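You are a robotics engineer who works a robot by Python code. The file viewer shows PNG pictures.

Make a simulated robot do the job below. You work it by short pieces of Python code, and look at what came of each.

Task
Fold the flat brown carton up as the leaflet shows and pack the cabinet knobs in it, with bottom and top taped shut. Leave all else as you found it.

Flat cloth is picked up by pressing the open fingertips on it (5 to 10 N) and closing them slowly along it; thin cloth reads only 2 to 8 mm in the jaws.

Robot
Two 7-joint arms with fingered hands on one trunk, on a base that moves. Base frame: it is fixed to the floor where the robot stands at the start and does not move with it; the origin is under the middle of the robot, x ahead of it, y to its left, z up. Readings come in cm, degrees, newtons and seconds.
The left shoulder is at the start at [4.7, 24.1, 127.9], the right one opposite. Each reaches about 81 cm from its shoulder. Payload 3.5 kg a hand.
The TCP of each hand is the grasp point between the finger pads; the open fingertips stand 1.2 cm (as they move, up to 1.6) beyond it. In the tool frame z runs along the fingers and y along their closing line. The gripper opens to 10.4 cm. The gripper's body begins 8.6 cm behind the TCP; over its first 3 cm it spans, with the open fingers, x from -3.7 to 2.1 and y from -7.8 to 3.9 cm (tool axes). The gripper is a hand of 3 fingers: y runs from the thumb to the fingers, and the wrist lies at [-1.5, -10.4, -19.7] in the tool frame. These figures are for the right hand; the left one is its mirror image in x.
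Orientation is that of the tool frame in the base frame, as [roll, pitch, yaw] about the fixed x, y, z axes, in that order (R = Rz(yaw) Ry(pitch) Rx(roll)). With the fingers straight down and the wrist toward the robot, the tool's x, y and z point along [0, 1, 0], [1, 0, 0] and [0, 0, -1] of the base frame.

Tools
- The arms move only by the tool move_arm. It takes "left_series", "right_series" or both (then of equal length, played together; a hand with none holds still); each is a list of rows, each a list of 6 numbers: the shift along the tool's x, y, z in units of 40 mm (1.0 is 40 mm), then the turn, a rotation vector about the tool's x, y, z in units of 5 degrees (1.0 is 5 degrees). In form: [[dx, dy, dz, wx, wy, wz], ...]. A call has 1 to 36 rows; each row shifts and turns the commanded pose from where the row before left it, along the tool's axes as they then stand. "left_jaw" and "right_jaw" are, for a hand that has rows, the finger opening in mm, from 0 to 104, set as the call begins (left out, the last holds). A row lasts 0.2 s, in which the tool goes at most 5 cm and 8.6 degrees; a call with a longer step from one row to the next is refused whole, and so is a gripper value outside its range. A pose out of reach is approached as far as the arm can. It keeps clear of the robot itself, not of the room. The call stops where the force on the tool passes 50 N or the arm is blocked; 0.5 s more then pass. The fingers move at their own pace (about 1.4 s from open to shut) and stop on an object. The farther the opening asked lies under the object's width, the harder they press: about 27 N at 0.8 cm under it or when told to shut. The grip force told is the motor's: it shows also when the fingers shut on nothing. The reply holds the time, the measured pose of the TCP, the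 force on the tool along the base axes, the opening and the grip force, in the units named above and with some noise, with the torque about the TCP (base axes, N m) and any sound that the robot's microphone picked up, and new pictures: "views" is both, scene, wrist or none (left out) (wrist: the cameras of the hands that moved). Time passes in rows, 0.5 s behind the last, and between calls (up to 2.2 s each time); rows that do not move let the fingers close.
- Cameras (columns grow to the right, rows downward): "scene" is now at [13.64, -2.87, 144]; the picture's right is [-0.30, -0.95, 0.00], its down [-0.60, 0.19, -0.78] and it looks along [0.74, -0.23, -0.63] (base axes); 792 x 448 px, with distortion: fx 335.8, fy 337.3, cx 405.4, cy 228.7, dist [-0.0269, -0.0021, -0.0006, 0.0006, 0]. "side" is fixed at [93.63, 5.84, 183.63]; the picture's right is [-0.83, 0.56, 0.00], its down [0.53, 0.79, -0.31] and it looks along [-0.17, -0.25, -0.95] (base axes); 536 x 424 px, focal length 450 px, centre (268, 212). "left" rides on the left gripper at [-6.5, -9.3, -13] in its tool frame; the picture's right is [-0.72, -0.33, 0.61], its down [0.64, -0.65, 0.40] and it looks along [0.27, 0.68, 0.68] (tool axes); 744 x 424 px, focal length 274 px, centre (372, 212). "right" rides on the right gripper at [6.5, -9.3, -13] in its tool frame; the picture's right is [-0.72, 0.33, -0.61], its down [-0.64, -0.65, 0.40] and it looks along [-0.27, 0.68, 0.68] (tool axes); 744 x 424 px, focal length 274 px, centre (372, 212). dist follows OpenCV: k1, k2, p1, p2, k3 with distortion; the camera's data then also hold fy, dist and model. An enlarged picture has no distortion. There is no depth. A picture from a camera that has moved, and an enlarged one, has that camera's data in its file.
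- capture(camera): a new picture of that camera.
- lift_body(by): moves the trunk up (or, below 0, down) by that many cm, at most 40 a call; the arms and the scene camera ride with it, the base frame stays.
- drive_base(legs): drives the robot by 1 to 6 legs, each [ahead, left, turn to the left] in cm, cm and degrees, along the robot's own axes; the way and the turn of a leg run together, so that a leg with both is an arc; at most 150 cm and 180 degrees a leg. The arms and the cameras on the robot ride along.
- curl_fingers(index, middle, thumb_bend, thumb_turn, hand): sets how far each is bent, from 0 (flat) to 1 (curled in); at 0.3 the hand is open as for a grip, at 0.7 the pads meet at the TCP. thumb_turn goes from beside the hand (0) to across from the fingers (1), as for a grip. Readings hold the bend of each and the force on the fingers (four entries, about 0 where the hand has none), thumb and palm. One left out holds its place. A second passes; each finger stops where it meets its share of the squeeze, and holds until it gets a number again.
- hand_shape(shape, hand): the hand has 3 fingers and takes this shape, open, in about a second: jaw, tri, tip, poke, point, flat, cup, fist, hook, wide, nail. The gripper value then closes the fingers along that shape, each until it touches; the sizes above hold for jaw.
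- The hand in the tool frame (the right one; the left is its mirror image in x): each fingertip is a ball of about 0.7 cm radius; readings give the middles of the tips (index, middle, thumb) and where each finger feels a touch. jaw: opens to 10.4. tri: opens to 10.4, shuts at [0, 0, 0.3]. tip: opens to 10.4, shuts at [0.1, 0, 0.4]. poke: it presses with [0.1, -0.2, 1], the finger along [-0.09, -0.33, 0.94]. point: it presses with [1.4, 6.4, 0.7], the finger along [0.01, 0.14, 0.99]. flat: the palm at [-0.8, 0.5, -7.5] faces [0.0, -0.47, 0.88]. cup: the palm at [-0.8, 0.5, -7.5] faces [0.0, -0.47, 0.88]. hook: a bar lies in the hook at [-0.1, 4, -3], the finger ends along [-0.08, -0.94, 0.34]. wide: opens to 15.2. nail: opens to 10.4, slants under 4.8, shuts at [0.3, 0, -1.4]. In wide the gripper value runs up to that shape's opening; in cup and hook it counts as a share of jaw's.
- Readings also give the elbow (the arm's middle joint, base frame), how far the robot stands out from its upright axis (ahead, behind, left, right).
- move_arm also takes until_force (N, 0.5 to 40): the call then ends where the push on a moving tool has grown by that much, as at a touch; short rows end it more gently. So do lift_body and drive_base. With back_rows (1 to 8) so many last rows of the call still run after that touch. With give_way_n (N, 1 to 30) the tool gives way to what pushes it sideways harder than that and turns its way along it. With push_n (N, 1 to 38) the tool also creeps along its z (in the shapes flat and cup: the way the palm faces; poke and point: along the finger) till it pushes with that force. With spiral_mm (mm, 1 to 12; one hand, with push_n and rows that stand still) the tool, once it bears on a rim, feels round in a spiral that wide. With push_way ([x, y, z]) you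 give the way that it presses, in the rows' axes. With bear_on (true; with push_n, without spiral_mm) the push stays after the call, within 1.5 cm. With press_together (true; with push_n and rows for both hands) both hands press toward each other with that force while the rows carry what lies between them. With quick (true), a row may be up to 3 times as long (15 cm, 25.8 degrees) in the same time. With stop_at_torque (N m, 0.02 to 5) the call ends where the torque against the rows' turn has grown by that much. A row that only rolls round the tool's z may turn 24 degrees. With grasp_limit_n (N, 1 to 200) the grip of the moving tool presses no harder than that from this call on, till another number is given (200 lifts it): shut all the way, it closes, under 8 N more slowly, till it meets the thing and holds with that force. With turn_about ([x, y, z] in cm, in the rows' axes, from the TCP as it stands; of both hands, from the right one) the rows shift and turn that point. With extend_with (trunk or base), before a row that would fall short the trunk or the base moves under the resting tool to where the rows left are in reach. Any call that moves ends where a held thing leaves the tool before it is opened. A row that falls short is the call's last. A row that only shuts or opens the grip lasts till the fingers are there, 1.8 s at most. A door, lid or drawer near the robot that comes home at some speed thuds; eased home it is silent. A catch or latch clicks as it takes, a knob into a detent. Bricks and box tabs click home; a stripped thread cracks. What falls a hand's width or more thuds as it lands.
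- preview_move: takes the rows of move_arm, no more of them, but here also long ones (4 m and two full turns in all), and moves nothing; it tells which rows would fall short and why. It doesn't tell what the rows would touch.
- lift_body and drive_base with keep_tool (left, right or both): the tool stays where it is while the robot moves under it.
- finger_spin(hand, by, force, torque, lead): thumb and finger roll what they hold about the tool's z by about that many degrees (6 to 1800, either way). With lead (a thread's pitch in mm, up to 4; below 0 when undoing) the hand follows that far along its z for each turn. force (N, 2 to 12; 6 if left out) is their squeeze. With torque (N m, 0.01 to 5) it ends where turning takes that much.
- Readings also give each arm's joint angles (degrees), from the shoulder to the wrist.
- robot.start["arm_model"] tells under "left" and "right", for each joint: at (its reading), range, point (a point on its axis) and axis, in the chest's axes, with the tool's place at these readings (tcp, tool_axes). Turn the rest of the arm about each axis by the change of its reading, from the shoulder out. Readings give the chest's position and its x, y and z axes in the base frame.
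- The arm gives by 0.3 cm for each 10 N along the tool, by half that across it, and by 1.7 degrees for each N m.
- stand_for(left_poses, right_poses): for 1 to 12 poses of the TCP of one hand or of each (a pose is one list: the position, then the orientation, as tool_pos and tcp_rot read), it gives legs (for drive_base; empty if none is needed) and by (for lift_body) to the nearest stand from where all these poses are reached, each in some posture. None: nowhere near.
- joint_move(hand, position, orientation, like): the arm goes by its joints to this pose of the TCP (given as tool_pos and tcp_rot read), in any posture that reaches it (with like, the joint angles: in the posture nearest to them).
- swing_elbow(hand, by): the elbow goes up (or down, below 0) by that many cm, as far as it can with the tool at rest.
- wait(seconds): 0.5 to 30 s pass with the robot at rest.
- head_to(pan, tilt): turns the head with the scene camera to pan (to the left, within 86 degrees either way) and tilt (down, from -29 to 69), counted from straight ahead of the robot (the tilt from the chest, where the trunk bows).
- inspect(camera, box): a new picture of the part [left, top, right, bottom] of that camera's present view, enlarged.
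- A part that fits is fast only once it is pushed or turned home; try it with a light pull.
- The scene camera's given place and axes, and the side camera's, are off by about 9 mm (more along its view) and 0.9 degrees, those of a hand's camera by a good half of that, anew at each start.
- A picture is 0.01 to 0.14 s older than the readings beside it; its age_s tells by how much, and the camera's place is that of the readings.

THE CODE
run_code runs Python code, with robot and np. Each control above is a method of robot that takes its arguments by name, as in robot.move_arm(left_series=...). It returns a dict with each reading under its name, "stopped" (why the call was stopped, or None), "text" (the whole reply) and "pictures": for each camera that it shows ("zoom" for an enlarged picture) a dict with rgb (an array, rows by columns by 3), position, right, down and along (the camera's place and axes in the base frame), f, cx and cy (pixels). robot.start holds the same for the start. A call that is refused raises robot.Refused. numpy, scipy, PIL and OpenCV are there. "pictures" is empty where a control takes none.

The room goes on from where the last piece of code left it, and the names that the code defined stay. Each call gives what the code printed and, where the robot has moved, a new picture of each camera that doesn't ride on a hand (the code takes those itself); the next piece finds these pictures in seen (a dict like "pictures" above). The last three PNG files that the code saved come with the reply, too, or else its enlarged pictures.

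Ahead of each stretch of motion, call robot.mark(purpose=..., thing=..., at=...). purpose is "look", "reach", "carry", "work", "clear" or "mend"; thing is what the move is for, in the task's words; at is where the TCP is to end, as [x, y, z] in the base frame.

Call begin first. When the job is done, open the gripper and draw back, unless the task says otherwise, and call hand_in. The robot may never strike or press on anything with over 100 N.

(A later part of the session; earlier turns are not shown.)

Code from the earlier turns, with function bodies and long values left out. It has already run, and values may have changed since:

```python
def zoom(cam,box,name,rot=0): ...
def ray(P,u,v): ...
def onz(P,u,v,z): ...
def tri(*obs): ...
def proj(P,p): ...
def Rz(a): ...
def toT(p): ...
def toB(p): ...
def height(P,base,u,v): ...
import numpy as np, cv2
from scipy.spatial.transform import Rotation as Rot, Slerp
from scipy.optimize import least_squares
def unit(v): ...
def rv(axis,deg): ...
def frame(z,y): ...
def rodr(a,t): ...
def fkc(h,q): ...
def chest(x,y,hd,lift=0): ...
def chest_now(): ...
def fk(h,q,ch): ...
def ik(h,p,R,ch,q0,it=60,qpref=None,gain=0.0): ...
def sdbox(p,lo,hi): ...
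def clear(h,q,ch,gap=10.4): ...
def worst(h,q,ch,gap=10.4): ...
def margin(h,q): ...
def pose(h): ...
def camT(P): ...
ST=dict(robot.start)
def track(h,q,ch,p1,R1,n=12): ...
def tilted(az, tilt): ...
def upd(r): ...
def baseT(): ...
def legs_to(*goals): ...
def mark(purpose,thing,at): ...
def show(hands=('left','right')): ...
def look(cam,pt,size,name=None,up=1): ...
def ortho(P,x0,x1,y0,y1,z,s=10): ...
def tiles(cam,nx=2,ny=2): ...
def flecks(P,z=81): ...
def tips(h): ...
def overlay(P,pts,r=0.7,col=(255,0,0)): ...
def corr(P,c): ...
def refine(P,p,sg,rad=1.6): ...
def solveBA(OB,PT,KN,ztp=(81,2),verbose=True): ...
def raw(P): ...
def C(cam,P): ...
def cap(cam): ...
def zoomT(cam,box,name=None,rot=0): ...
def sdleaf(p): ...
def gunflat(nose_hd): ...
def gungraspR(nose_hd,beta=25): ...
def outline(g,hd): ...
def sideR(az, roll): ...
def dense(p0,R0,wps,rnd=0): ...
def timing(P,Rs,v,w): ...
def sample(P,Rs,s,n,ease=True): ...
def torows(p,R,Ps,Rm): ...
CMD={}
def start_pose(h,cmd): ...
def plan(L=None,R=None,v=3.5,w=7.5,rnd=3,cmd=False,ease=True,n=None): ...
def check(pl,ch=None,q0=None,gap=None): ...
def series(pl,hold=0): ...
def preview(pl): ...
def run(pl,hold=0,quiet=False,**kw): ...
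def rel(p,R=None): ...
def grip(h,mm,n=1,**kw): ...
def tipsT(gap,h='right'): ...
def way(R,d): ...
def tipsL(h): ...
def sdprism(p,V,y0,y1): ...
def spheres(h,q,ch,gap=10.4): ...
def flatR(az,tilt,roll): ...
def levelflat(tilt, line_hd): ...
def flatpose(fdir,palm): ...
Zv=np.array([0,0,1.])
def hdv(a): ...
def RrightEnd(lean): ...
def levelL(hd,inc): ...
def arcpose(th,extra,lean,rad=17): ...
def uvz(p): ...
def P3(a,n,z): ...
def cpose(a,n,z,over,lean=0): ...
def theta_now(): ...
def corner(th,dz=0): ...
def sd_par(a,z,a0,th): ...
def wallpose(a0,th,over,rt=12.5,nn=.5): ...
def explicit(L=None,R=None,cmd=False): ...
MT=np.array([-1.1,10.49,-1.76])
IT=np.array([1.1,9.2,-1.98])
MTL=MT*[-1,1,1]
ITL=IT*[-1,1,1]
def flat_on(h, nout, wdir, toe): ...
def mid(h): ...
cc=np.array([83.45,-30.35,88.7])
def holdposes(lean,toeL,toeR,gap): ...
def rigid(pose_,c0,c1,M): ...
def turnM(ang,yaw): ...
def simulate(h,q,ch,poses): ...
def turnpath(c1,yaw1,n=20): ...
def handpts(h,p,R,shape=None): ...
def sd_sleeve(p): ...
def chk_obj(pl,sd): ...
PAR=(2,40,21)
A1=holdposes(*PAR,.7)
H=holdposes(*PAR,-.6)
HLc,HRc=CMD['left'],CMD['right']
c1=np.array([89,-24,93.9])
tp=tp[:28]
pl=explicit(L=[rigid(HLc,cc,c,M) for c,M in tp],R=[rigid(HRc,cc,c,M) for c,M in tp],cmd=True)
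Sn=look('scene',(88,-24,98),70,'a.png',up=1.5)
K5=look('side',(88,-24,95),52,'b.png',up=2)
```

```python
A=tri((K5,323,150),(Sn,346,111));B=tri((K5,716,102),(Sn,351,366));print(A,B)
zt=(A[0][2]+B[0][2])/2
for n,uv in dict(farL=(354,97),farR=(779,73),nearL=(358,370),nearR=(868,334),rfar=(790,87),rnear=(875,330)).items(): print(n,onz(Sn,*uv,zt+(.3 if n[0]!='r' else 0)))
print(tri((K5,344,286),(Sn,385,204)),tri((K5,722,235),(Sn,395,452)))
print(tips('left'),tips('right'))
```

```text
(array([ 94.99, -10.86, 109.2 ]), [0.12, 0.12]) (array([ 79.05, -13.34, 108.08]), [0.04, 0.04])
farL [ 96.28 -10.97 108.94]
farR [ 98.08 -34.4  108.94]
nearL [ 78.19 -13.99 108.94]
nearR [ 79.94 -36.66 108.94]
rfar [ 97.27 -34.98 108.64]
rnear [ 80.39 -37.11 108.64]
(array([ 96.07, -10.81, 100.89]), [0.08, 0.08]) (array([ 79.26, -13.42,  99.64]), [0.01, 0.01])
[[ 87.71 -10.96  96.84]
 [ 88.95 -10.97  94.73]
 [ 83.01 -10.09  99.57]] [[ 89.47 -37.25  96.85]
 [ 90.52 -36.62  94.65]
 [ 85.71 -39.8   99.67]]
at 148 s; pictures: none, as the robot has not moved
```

```python
HLc,HRc=CMD['left'],CMD['right'];cm=(tips('left')[1]+tips('right')[1])/2
ax=unit(tips('left')[1]-tips('right')[1]);M=rv(ax,4.0);print((M@Zv))
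mark('carry','flat brown carton',HRc[0]-[0,0,1.6])
pl=plan(L=[rigid(HLc,cm,cm-[0,0,.8],M),rigid(HLc,cm,cm-[0,0,1.6],M)],R=[rigid(HRc,cm,cm-[0,0,.8],M),rigid(HRc,cm,cm-[0,0,1.6],M)],v=.4,w=2,rnd=0,cmd=True,ease=False)
run(pl,hold=2)
```

```text
[0.07 0.   1.  ]
t 150.2 stopped: None base [ 43.6 -26.5   7.5] chest z 128.17
left p [ 79.04 -14.81  92.81] z [ 0.18 -0.96 -0.2 ] y [0.98 0.16 0.09] F [-0.4  6.8 -0.8] M [-0.02  0.07  0.65] gap 0.01 grip 0.0
   q [-12.  24. -17. 106. 107. -28. -14.] elbow [ 38.6   8.9 100.7] ff [0.9, 5.3, 0.0, 0.0, 0.0, 0.0] ('leaf', 5.9, 'palm')
right p [ 80.06 -35.11  94.7 ] z [-0.03  1.    0.03] y [ 1.    0.03 -0.06] F [ 0.4 -6.6 -0.8] M [-0.11  0.09 -0.67] gap 0.0 grip 0.0
   q [-19.  13.   4. 105. 111. -48.  -7.] elbow [ 43.4 -57.9 100.3] ff [0.0, 6.4, 0.0, 0.0, 0.1, 0.0] ('rack', 4.3, 'wrist')
  > left joints allow a turn about the tool's z of: [160.0, 0.0]
  > right joints allow a turn about the tool's z of: [200.0, -150.0]
  > left_touch: [[-1.27, 9.69, -1.86], [0.95, 10.65, -1.49], -]
  > right_touch: [-, [-1.11, 10.69, -1.58], -]
at 150 s; pictures: scene, side
```

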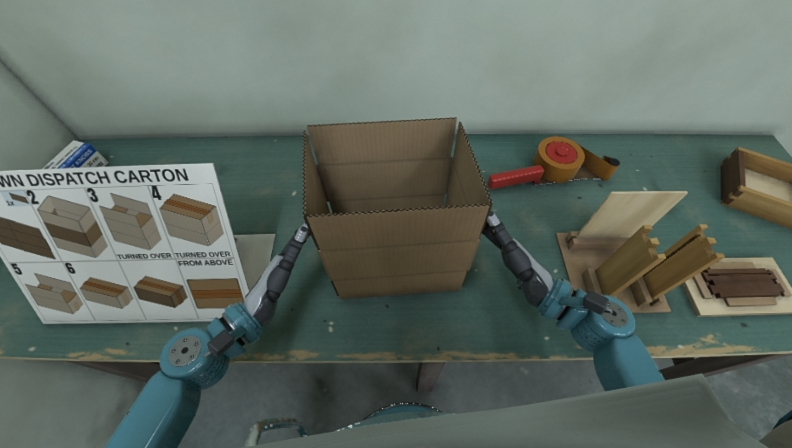

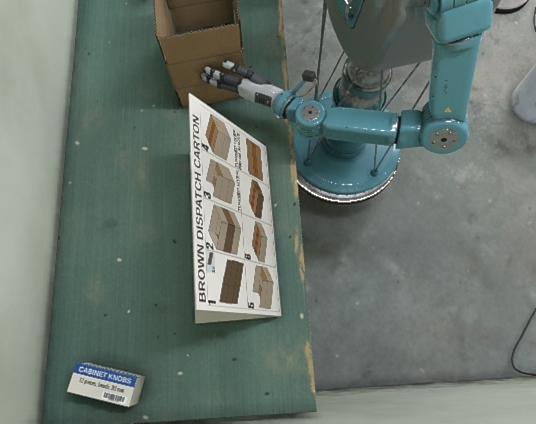

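```python
HLc,HRc=CMD['left'],CMD['right']
run(plan(L=[(HLc[0]-[0,0,.45],HLc[1])],R=[(HRc[0]-[0,0,.45],HRc[1])],v=.25,rnd=0,cmd=True,ease=False),hold=2,quiet=True)
print(toT(ST['left_ft_force']),toT(ST['right_ft_force']))
Sn=look('scene',(88,-24,98),70,'a.png',up=1.5);K5=look('side',(88,-24,95),52,'b.png',up=2)
```

```text
[-1.93  6.64  0.5 ] [ 0.28 -6.79  0.2 ]
at 151 s; pictures: scene, side, a.png, b.png
```

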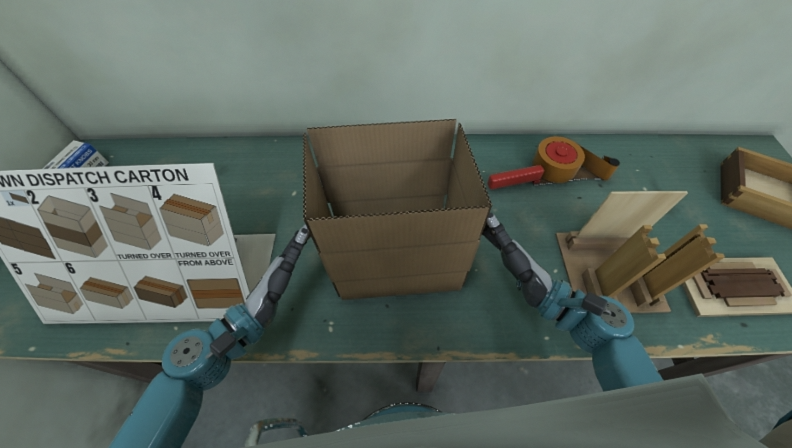

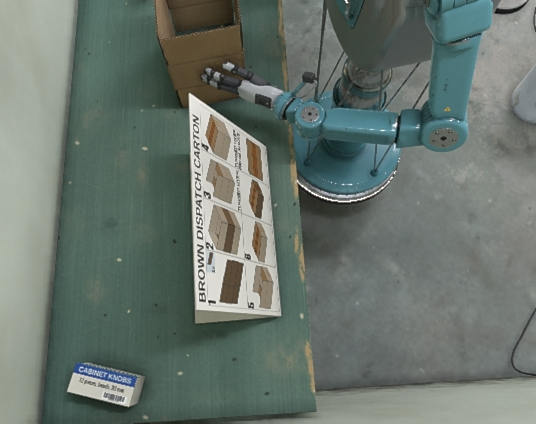

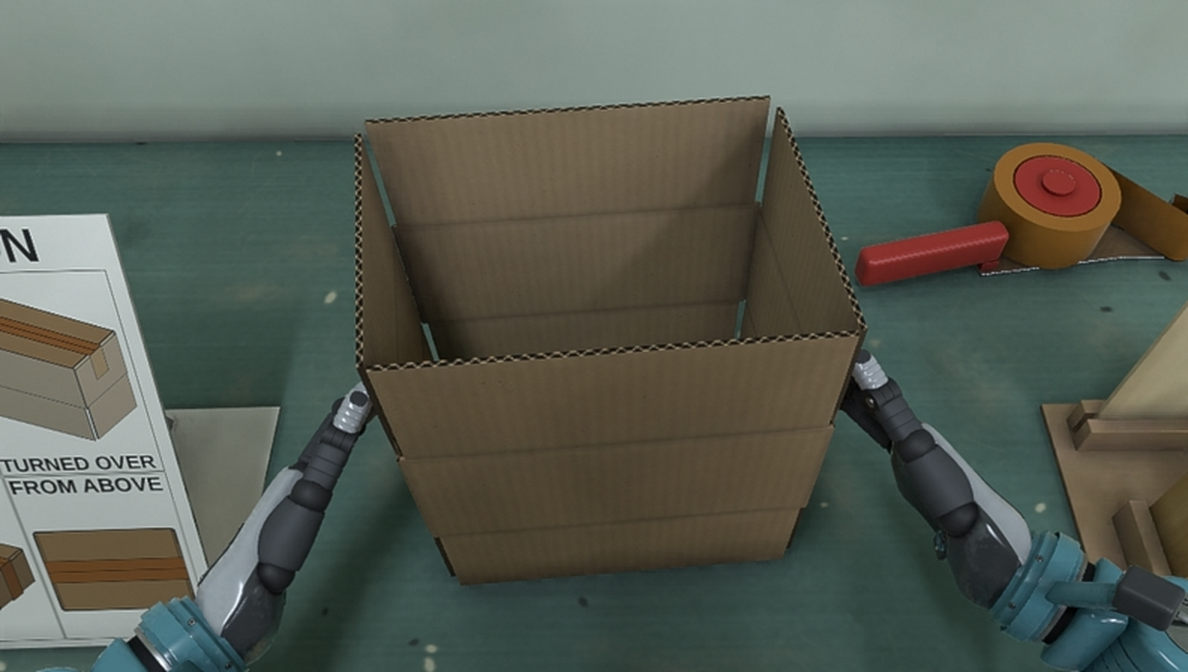

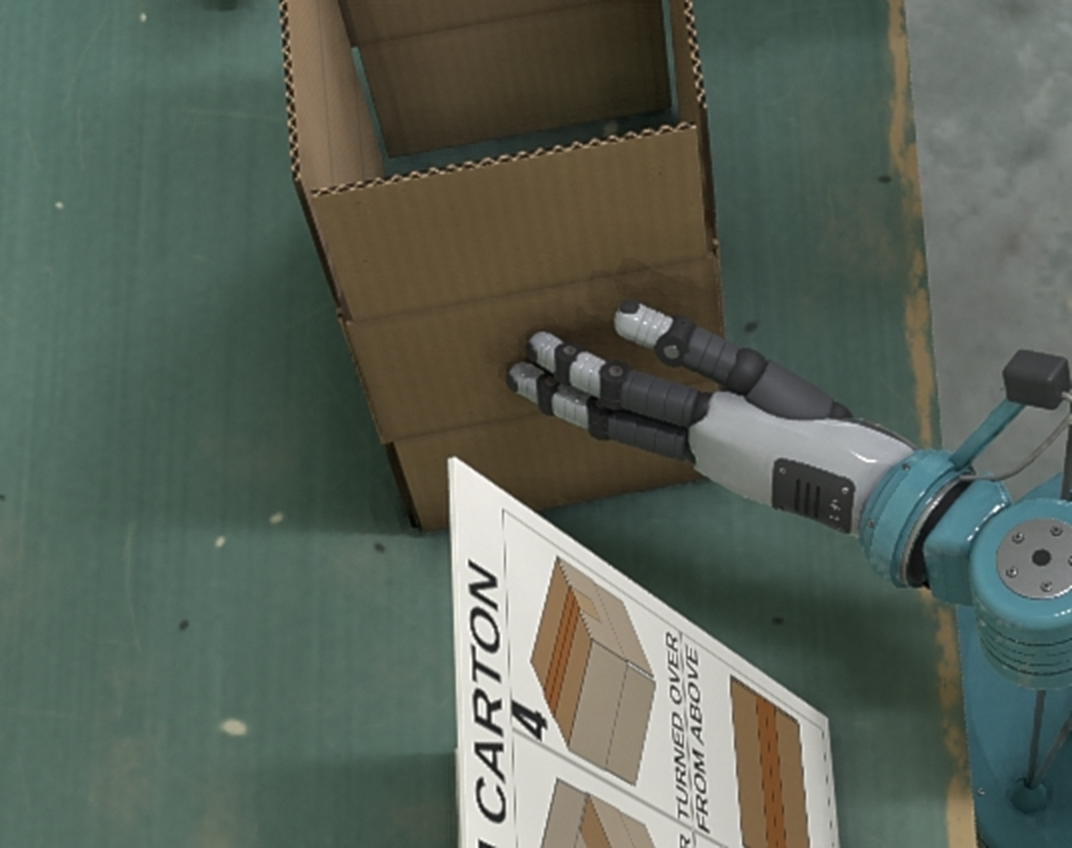

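```python
A=tri((K5,311,194),(Sn,358,134));B=tri((K5,696,126),(Sn,360,364));print(A,B)
zt=(A[0][2]+B[0][2])/2
cs={n:onz(Sn,*uv,zt+(.33 if n[0]!='r' else 0)) for n,uv in dict(farL=(366,121),farR=(769,97),nearL=(367,368),nearR=(858,332),rfar=(779,109),rnear=(863,326)).items()};print(cs)
print(tri((K5,343,320),(Sn,397,225)),tri((K5,716,254),(Sn,401,457)))
bc=(cs['farL']+cs['farR']+cs['nearL']+cs['nearR'])/4;ul=unit((cs['farL']-cs['farR']+cs['nearL']-cs['nearR'])*[1,1,0]);us=unit((A[0]-B[0]+cs['rfar']-cs['rnear'])*[1,1,0])
print(bc,np.degrees(np.arctan2(ul[1],ul[0])),np.degrees(np.arctan2(us[1],us[0])),(A[0]+B[0])/2,(cs['rfar']+cs['rnear'])/2)
```

```text
(array([ 96.  , -10.72, 106.76]), [0.15, 0.15]) (array([ 79.97, -13.27, 106.84]), [0.02, 0.02])
{'farL': array([ 96.45, -11.13, 107.13]), 'farR': array([ 98.28, -34.08, 107.13]), 'nearL': array([ 79.52, -13.72, 107.13]), 'nearR': array([ 81.38, -36.79, 107.13]), 'rfar': array([ 97.64, -34.64, 106.8 ]), 'rnear': array([ 81.98, -37.18, 106.8 ])}
(array([ 96.65, -10.91,  98.39]), [0.08, 0.08]) (array([ 79.61, -13.4 ,  98.38]), [0.02, 0.02])
[ 88.91 -23.93 107.13] 94.58610465960139 9.124528735565988 [ 87.99 -11.99 106.8 ] [ 89.81 -35.91 106.8 ]
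at 151 s; pictures: none, as the robot has not moved
```

```python
def palmdown(h,hd,inc):
    f=hdv(hd)*np.cos(np.radians(inc))-Zv*np.sin(np.radians(inc));R0=flatpose(f,-Zv);d=(MT-IT) if h=='right' else (MTL-ITL)
    ro=least_squares(lambda r:(rv(f,r[0])@R0@d)[2],[0]).x[0];return rv(f,ro)@R0
def flappose(h,crease,inward,phi,hd,inc,r=5.8,off=.8,side=np.zeros(3)):
    t=np.radians(phi);e=inward*np.sin(t)+Zv*np.cos(t);no=-inward*np.cos(t)+Zv*np.sin(t)
    R=palmdown(h,hd,inc);return crease+side+r*e+off*no-R@mid(h),R
crL=np.array([87.99,-11.99,98.35]);crR=np.array([89.81,-35.91,98.35]);inR=np.cross(Zv,us);inL=-inR
def incf(phi): return np.interp(phi,[0,60,100,135],[15,28,42,57])
def fL(phi,off=.8): return flappose('left',crL,inL,phi,-81+32,incf(phi),off=off,side=1.2*us)
def fR(phi,off=.8): return flappose('right',crR,inR,phi,99-32,incf(phi),off=off,side=1.2*us)
def sd_stand(p):
    d=p-np.array([88.9,-23.95,93.6]);x=np.linalg.solve(np.stack([us,ul,Zv],1),d);return sdbox(x,(-8.6,-12.1,-13.6),(8.6,12.1,13.6))
def sd_long(p):
    d=p-np.array([88.9,-23.95,93.6]);x=np.linalg.solve(np.stack([us,ul,Zv],1),d);return min(sdbox(x,(8.3,-12,-13.6),(8.7,12,13.6)),sdbox(x,(-8.7,-12,-13.6),(-8.3,12,13.6)))
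HLc,HRc=CMD['left'],CMD['right']
pl=plan(L=[(HLc[0]+2.2*ul,HLc[1]),(HLc[0]+2.6*ul+[0,0,5],HLc[1]),fL(0,3),fL(0,1.6)],R=[(HRc[0]-2.2*ul,HRc[1]),(HRc[0]-2.6*ul+[0,0,5],HRc[1]),fR(0,3),fR(0,1.6)],v=2.5,w=8,rnd=.8,cmd=True)
q=check(pl);chk_obj(pl,sd_stand);preview(pl)
phis=np.linspace(0,136,18)
for h,f in (('left',fL),('right',fR)):
    q2,info=simulate(h,q[h],chest_now(),[f(a) for a in phis]);print(h,q2.round(),info,[round(min(sd_long(x)-r for x,r in handpts(h,*f(a))),1) for a in phis[::2]],round(min(sd_long(x)-r for x,r in handpts(h,*f(136))),1))
```

```text
left 17 rows; ik err 0.0 worst ('leaf', 3.9, 'palm', 9) q [ 19.  54. -25. 120.  77. -50. -19.] elbow [ 49.3  22.4 110.5]
right 17 rows; ik err 0.0 worst ('rack', -2.3, 'wrist', 5) q [  8.  46.  -0. 114.  87. -68. -38.] elbow [ 58.  -70.6 107.2]
left [0.  1.3 1.4 1.6 1.7 1.8 1.9 1.9 1.9 1.9 1.9 1.9 1.9 2.  2.1 1.9 0.9]
right [0.3 1.4 1.6 2.  2.3 2.4 2.4 2.4 2.4 2.3 2.3 2.2 2.1 2.1 2.2 2.1 0.9]
every row is in reach
left fingertips at the last pose, as now bent (base frame): [[70.3, -53.6, 104.7], [72.6, -54.3, 104.4], [66.5, -49.8, 105.9]]
right fingertips at the last pose, as now bent (base frame): [[58.8, -77.7, 104.7], [60.9, -78.9, 104.4], [53.6, -77.9, 105.9]]
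left [ 57.  30. -62. 110.  46. -92. -29.] {'step': 6, 'margin': 21, 'err': 0.0, 'min6': 51, 'worst': ('leaf', 5.3, 'palm')} [np.float64(3.3), np.float64(2.6), np.float64(1.7), np.float64(1.5), np.float64(1.6), np.float64(1.8), np.float64(2.0), np.float64(2.0), np.float64(2.2)] 2.4
right [ 45.  37. -46. 116.  46. -94. -42.] {'step': 6, 'margin': 21, 'err': 0.0, 'min6': 68, 'worst': ('rack', 7.8, 'upper')} [np.float64(3.5), np.float64(2.6), np.float64(1.8), np.float64(1.4), np.float64(1.3), np.float64(1.4), np.float64(1.5), np.float64(1.8), np.float64(2.2)] 2.5
at 151 s; pictures: scene, side
```

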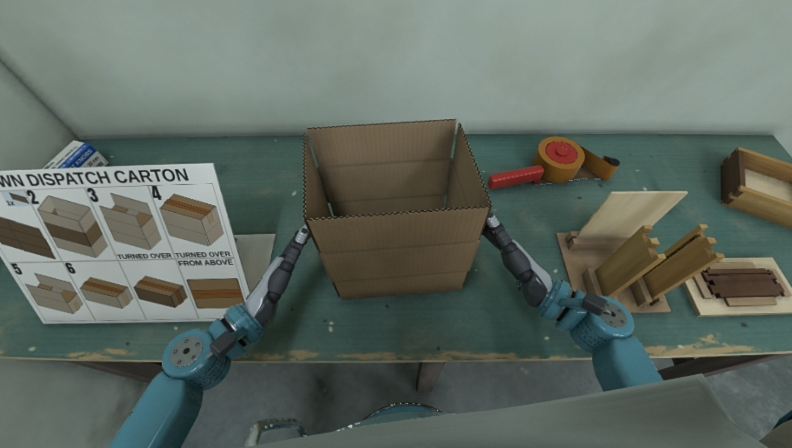

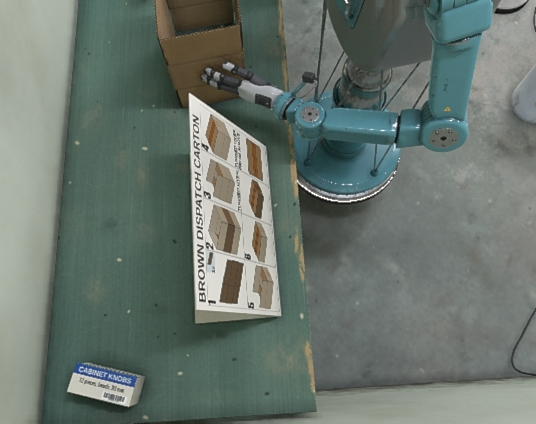

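```python
def attip(h,tip,R): return np.array(tip)-R@mid(h),R
def tipof(h,P): return P[0]+P[1]@mid(h)
def blend(Ra,Rb,t): return Slerp([0,1],Rot.from_matrix([Ra,Rb]))(t).as_matrix()
Mp=rv(ul,28);print(Mp@us)
wL=[(HLc[0]+1.8*ul,HLc[1]),attip('left',tipof('left',HLc)+2.4*ul+[0,0,6],rv(ul,18)@HLc[1]),fL(0,3),fL(0,1.6)]
wR=[(HRc[0]-1.8*ul,HRc[1]),attip('right',tipof('right',HRc)-2.2*ul+[0,0,7],Mp@HRc[1]),fR(0,3),fR(0,1.6)]
pl=plan(L=wL,R=wR,v=2.5,w=8,rnd=.8,cmd=True)
q=check(pl);chk_obj(pl,sd_stand)
```

```text
[ 0.87  0.15 -0.47]
left 22 rows; ik err 0.0 worst ('leaf', 4.2, 'palm', 13) q [ 25.  60. -35. 120.  79. -43. -17.] elbow [ 50.   24.1 113.4]
right 22 rows; ik err 0.01 worst ('rack', 2.3, 'wrist', 2) q [  8.  52.  -5. 114.  90. -62. -38.] elbow [ 58.3 -72.4 109.3]
left [-0.1  0.9  1.   1.1  1.2  1.4  1.5  1.7  1.8  1.9  1.9  1.9  1.9  1.9  1.9  1.9  2.   2.   2.1  2.2  1.8  0.9]
right [0.3 1.  1.1 1.1 1.2 1.3 1.9 2.3 2.5 2.7 2.8 2.8 2.7 2.7 2.6 2.5 2.4 2.3 2.2 2.2 2.1 0.9]
at 151 s; pictures: none, as the robot has not moved
```

```python
mark('reach','short flaps of the carton',wR[-1][0])
run(pl)
Sn=look('scene',(88,-24,98),70,'a.png',up=1.5)
overlay(Sn,list(cs.values())+[A[0],B[0]],r=.3,col=(0,255,255)).save('a.png')
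```

```text
t 156.4 stopped: None base [ 43.6 -26.5   7.5] chest z 128.21
left p [82.6  -3.93 99.39] z [ 0.15 -0.29 -0.95] y [ 0.66 -0.69  0.31] F [-0.  -0.9 -0.6] M [-0.01 -0.02  0.  ] gap 0.0 grip 0.1
   q [ 24.  59. -33. 120.  79. -43. -17.] elbow [ 49.6  24.3 113.2] ff [0.0, 0.1, 0.0, 0.1, 0.0, 0.1] ('leaf', 4.9, 'palm')
right p [ 87.21 -45.03  99.43] z [ 0.05  0.32 -0.95] y [0.42 0.85 0.31] F [ 0.6 -0.  -0.5] M [0.01 0.02 0.02] gap 0.0 grip 0.1
   q [  8.  51.  -5. 114.  90. -62. -38.] elbow [ 58.3 -72.7 109.2] ff [0.0, 0.1, 0.0, 0.1, 0.0, 0.1] ('rack', 9.7, 'fore')
  > left joints allow a turn about the tool's z of: [180.0, -100.0]
  > right joints allow a turn about the tool's z of: [110.0, -170.0]
at 156 s; pictures: scene, side, a.png
```

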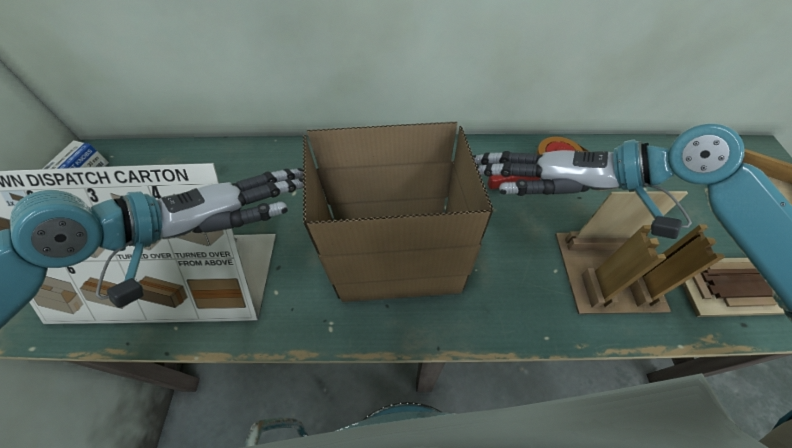

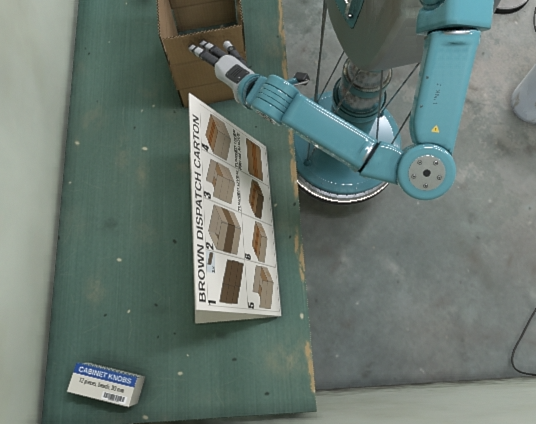

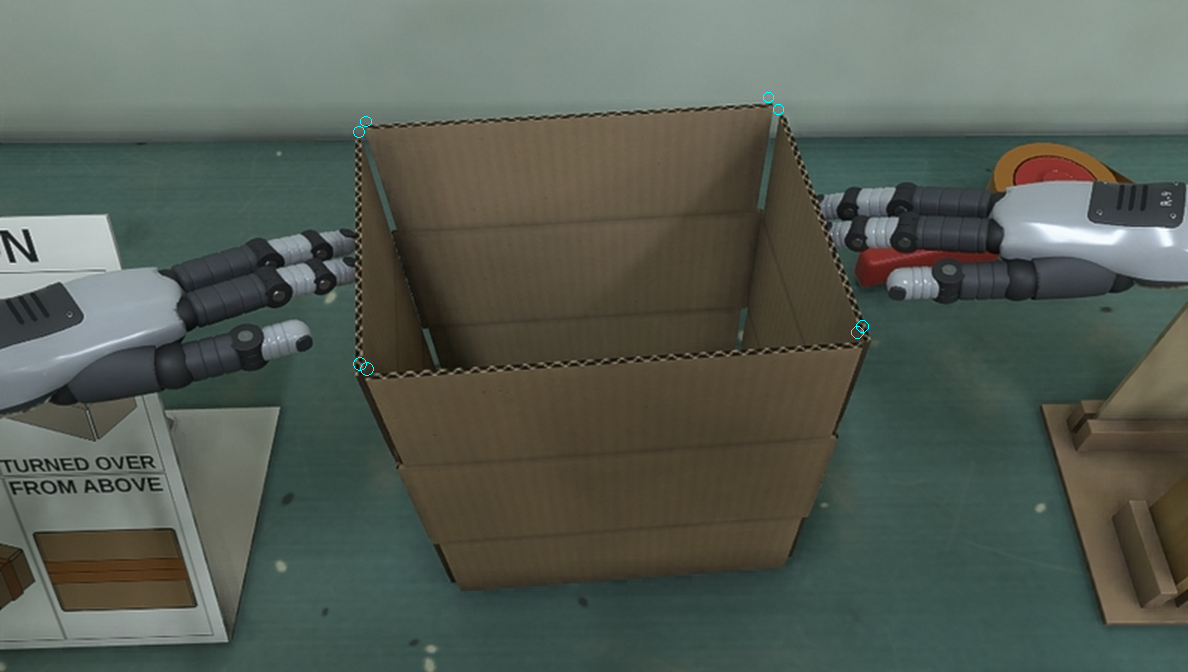

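```python
crL=crL-.5*us;crR=crR-.5*us
phis=np.linspace(0,76,11)
pl=explicit(L=[fL(a) for a in phis],R=[fR(a) for a in phis]);
mark('work','short flaps of the carton',fR(136)[0])
run(pl,hold=2)
Sn=look('scene',(88,-24,98),60,'a.png',up=1.5);K5=look('side',(88,-24,95),52,'b.png',up=2)
```

```text
t 159.5 stopped: None base [ 43.6 -26.5   7.5] chest z 128.21
left p [83.81 -9.32 98.89] z [ 0.09  0.06 -0.99] y [ 0.6  -0.8   0.01] F [-0.6  1.8  4.2] M [-0.27 -0.17  0.14] gap 0.0 grip 0.0
   q [ 43.  42. -48. 122.  54. -72.  -2.] elbow [ 58.8  18.5 111.1] ff [0.4, 2.8, 0.1, 0.1, 0.0, 0.1] ('leaf', 9.4, 'palm')
right p [ 86.78 -39.93  98.88] z [ 0.1  -0.03 -0.99] y [0.34 0.94 0.01] F [ 2.2 -2.7  4.4] M [ 0.45 -0.11 -0.24] gap 9.58 grip 0.0
   q [ 28.  46. -26. 123.  63. -76. -19.] elbow [ 64.8 -69.  109.1] ff [1.1, 3.8, 0.0, 0.0, 0.0, 0.1] ('rack', 10.6, 'fore')
  > left joints allow a turn about the tool's z of: [190.0, -100.0]
  > right joints allow a turn about the tool's z of: [110.0, -190.0]
  > left_touch: [[-1.33, 9.82, -1.89], [0.89, 10.81, -1.56], -]
  > right_touch: [[1.3, 9.83, -1.93], [-1.02, 10.88, -1.76], -]
at 159 s; pictures: scene, side, a.png, b.png
```

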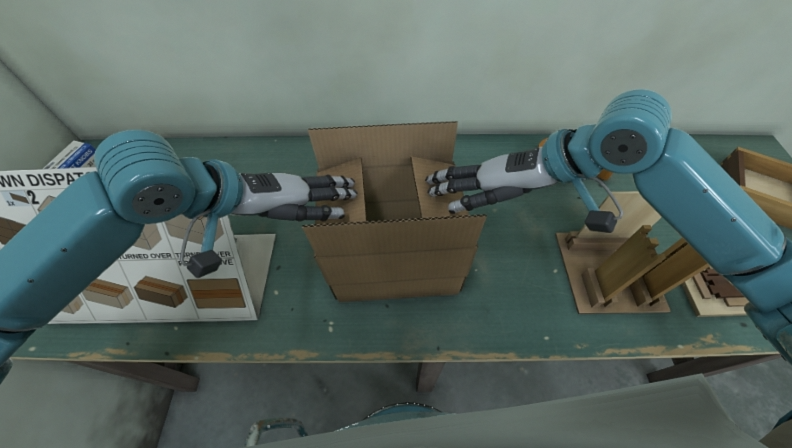

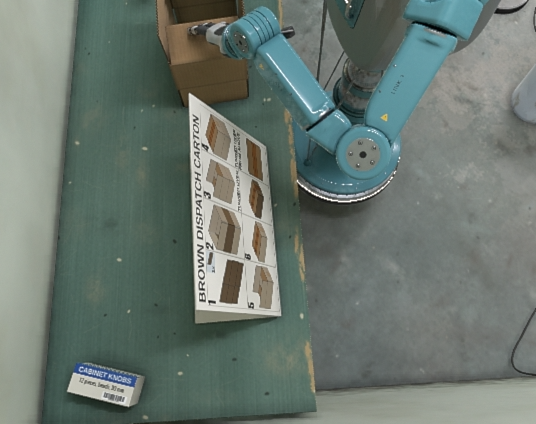

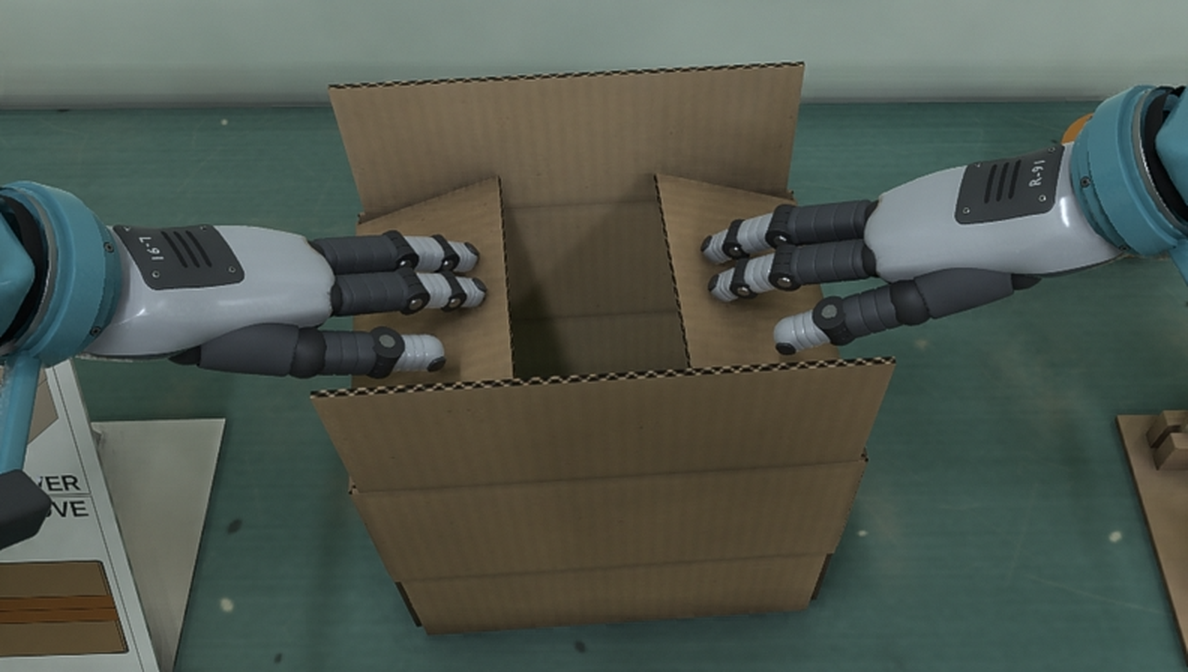

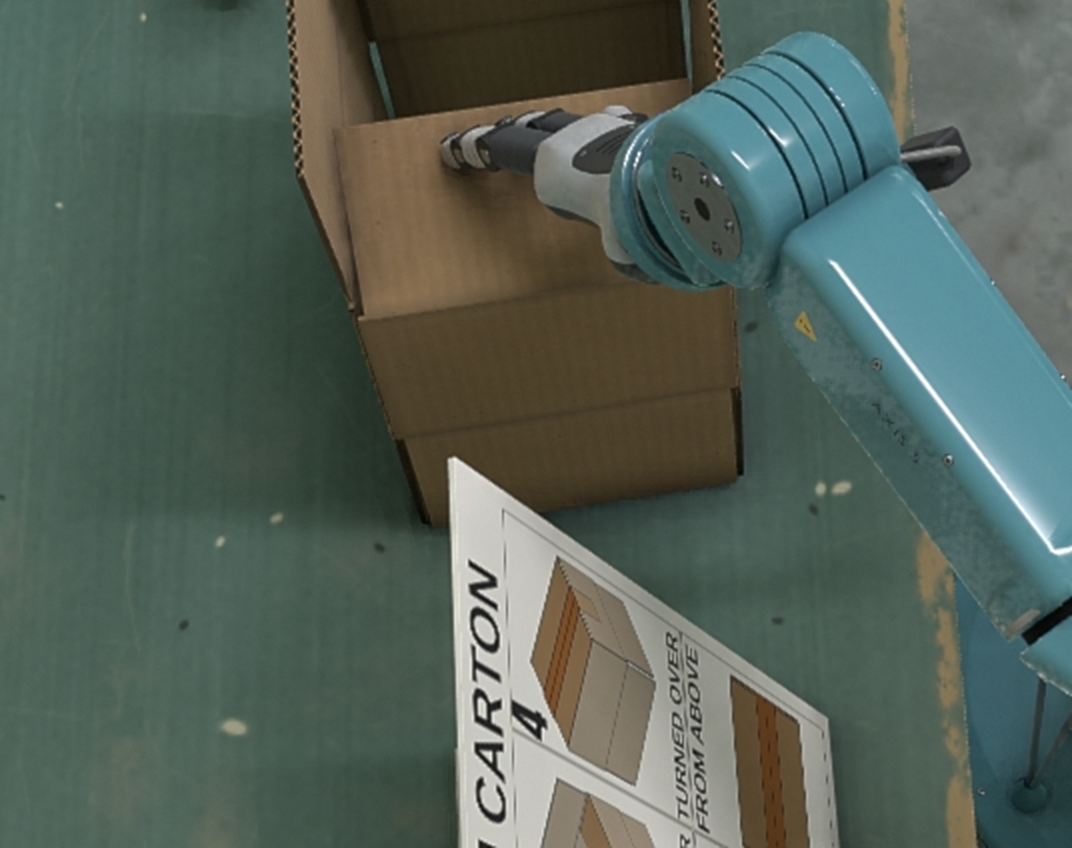

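```python
phis=np.linspace(76,138,10)[1:]
pl=explicit(L=[fL(a) for a in phis],R=[fR(a) for a in phis],cmd=True)
run(pl,hold=2,until_force=10)
Sn=look('scene',(88,-24,98),60,'a.png',up=1.5);K5=look('side',(88,-24,95),52,'b.png',up=2)
```

```text
t 162.5 stopped: None base [ 43.6 -26.5   7.5] chest z 128.16
left p [87.39 -7.15 97.76] z [ 0.27  0.52 -0.81] y [ 0.26 -0.85 -0.46] F [ 0.9 -2.5  1.5] M [-0.19 -0.04  0.06] gap 0.0 grip 0.1
   q [ 60.  32. -65. 112.  47. -89. -26.] elbow [ 65.8  14.4 113.5] ff [2.8, 0.2, 0.0, 0.0, 0.0, 0.1] ('leaf', 10.2, 'palm')
right p [ 90.62 -40.7   97.83] z [ 0.41 -0.42 -0.81] y [-0.02  0.88 -0.47] F [-0.6  4.4  5.1] M [ 0.41  0.31 -0.1 ] gap 0.0 grip 0.1
   q [ 46.  40. -48. 117.  48. -92. -40.] elbow [ 71.2 -64.7 110.7] ff [0.4, 0.1, 0.0, 0.1, 6.4, 0.1] ('rack', 8.6, 'upper')
  > left joints allow a turn about the tool's z of: [170.0, -150.0]
  > right joints allow a turn about the tool's z of: [170.0, -190.0]
  > left_touch: [[-1.29, 9.69, -2.08], -, -]
  > right_touch: [[1.44, 9.48, -1.89], -, [4.58, 6.01, -4.07]]
at 163 s; pictures: scene, side, a.png, b.png
```

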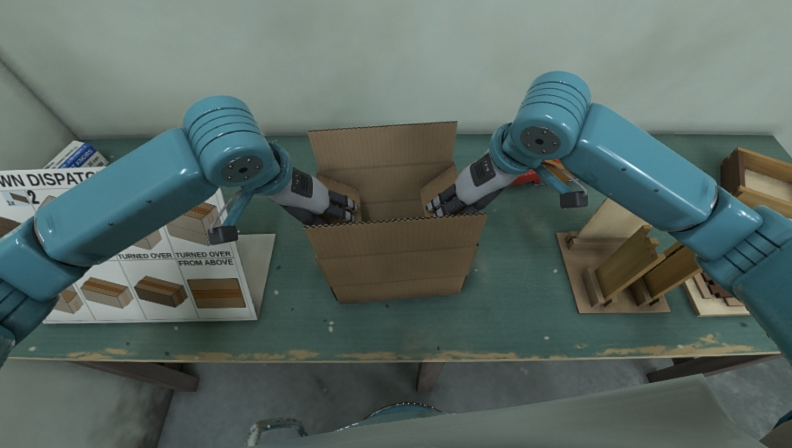

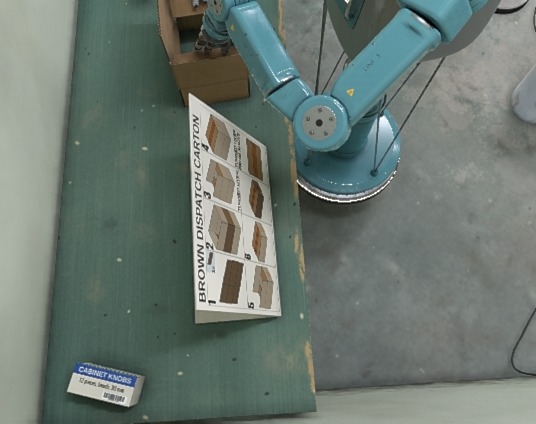

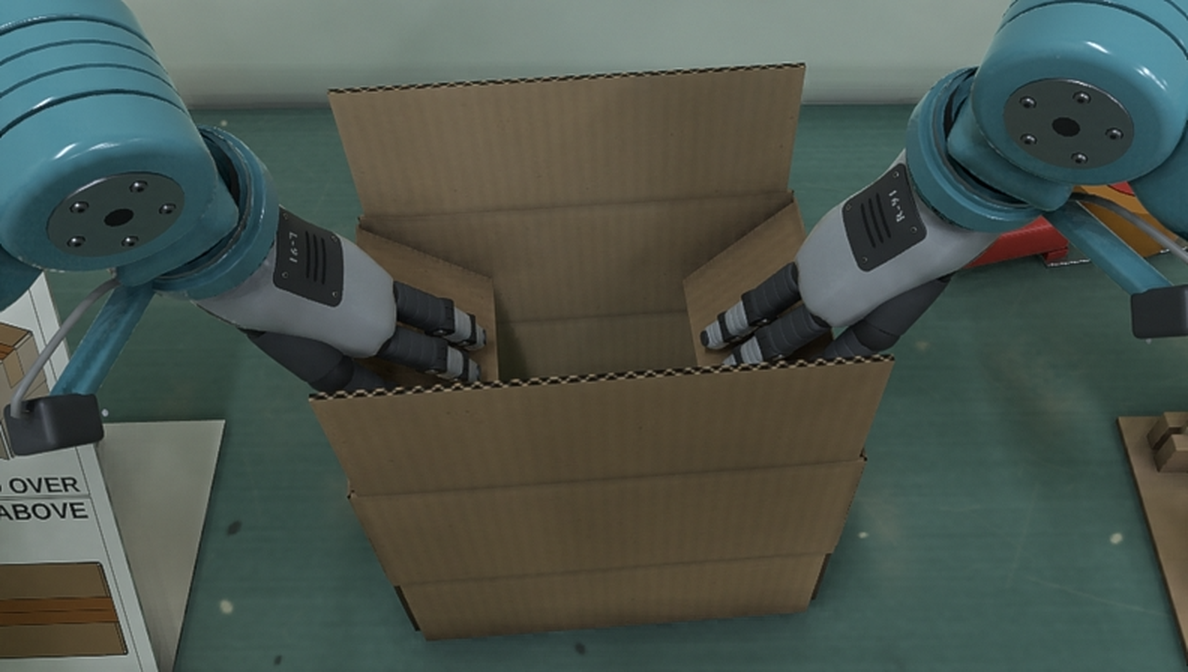

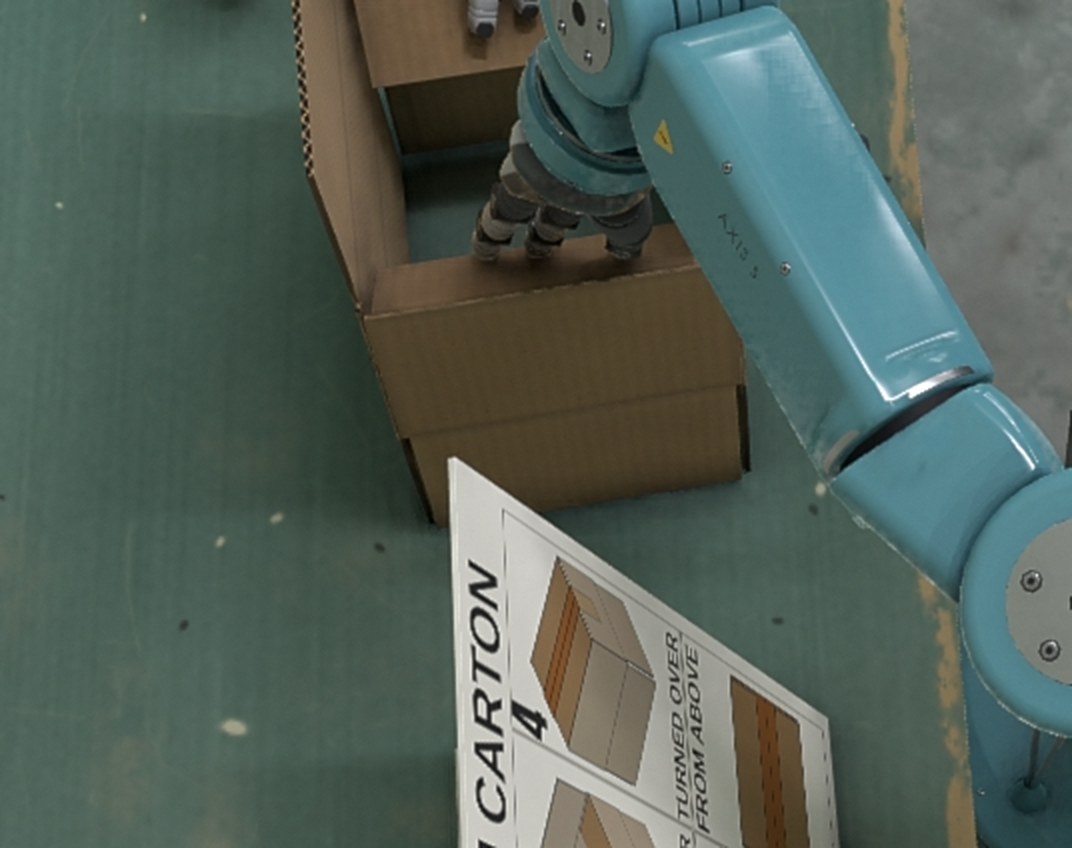

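```python
def fL2(phi,inc): return flappose('left',crL,inL,phi,-81+32,inc,off=.8,side=1.2*us)
def fR2(phi,inc): return flappose('right',crR,inR,phi,99-32,inc,off=.8,side=1.2*us)
sq=[(125,54),(110,48),(95,44),(80,42),(65,40),(50,38)]
pl=explicit(L=[fL2(*a) for a in sq],R=[fR2(*a) for a in sq],cmd=True)
mark('clear','short flaps of the carton',fR2(50,38)[0])
run(pl,hold=2)
Sn=look('scene',(88,-24,98),60,'a.png',up=1.5);K5=look('side',(88,-24,95),52,'b.png',up=2)
```

```text
Traceback (most recent call last):
  File "code89", line 6, in <module>
    run(pl,hold=2)
    ~~~^^^^^^^^^^^
Refused: row 2 steps farther than a row can; nothing moved
at 163 s; pictures: scene, side
```

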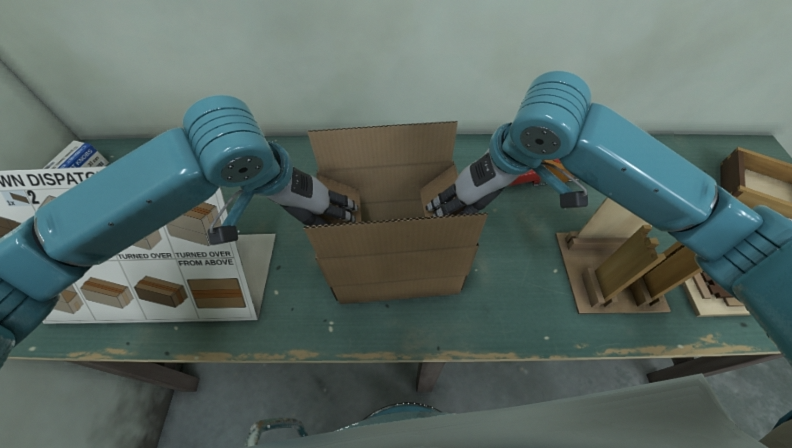

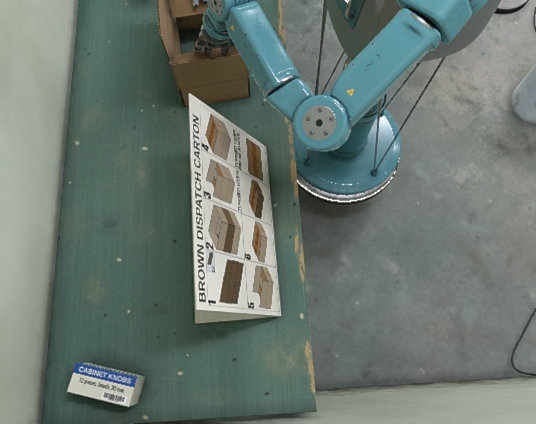

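```python
pl=plan(L=[fL2(*a) for a in sq],R=[fR2(*a) for a in sq],cmd=True,v=1.6,w=5,rnd=0)
run(pl,hold=2)
Sn=look('scene',(88,-24,98),60,'a.png',up=1.5);K5=look('side',(88,-24,95),52,'b.png',up=2)
```

```text
t 165.4 stopped: None base [ 43.6 -26.5   7.5] chest z 128.16
left p [ 83.85  -7.45 101.71] z [ 0.07  0.16 -0.98] y [ 0.57 -0.82 -0.09] F [ 0.6 -0.4 -0.1] M [-0.01  0.   -0.02] gap 9.59 grip 0.0
   q [ 49.  42. -47. 122.  58. -81.  -4.] elbow [ 60.6  18.6 112.6] ff [0.0, 0.0, 0.1, 0.0, 0.0, 0.0] ('leaf', 9.6, 'palm')
right p [ 87.44 -41.61 101.7 ] z [ 0.11 -0.13 -0.98] y [ 0.29  0.95 -0.09] F [ 0.4  0.7 -0.3] M [-0.   -0.01 -0.02] gap 0.0 grip 0.1
   q [ 36.  47. -28. 123.  66. -84. -20.] elbow [ 67.1 -69.  111. ] ff [0.1, 0.0, 0.1, 0.1, 0.0, 0.0] ('rack', 10.8, 'upper')
  > left joints allow a turn about the tool's z of: [190.0, -70.0]
  > right joints allow a turn about the tool's z of: [80.0, -180.0]
at 165 s; pictures: scene, side, a.png, b.png
```

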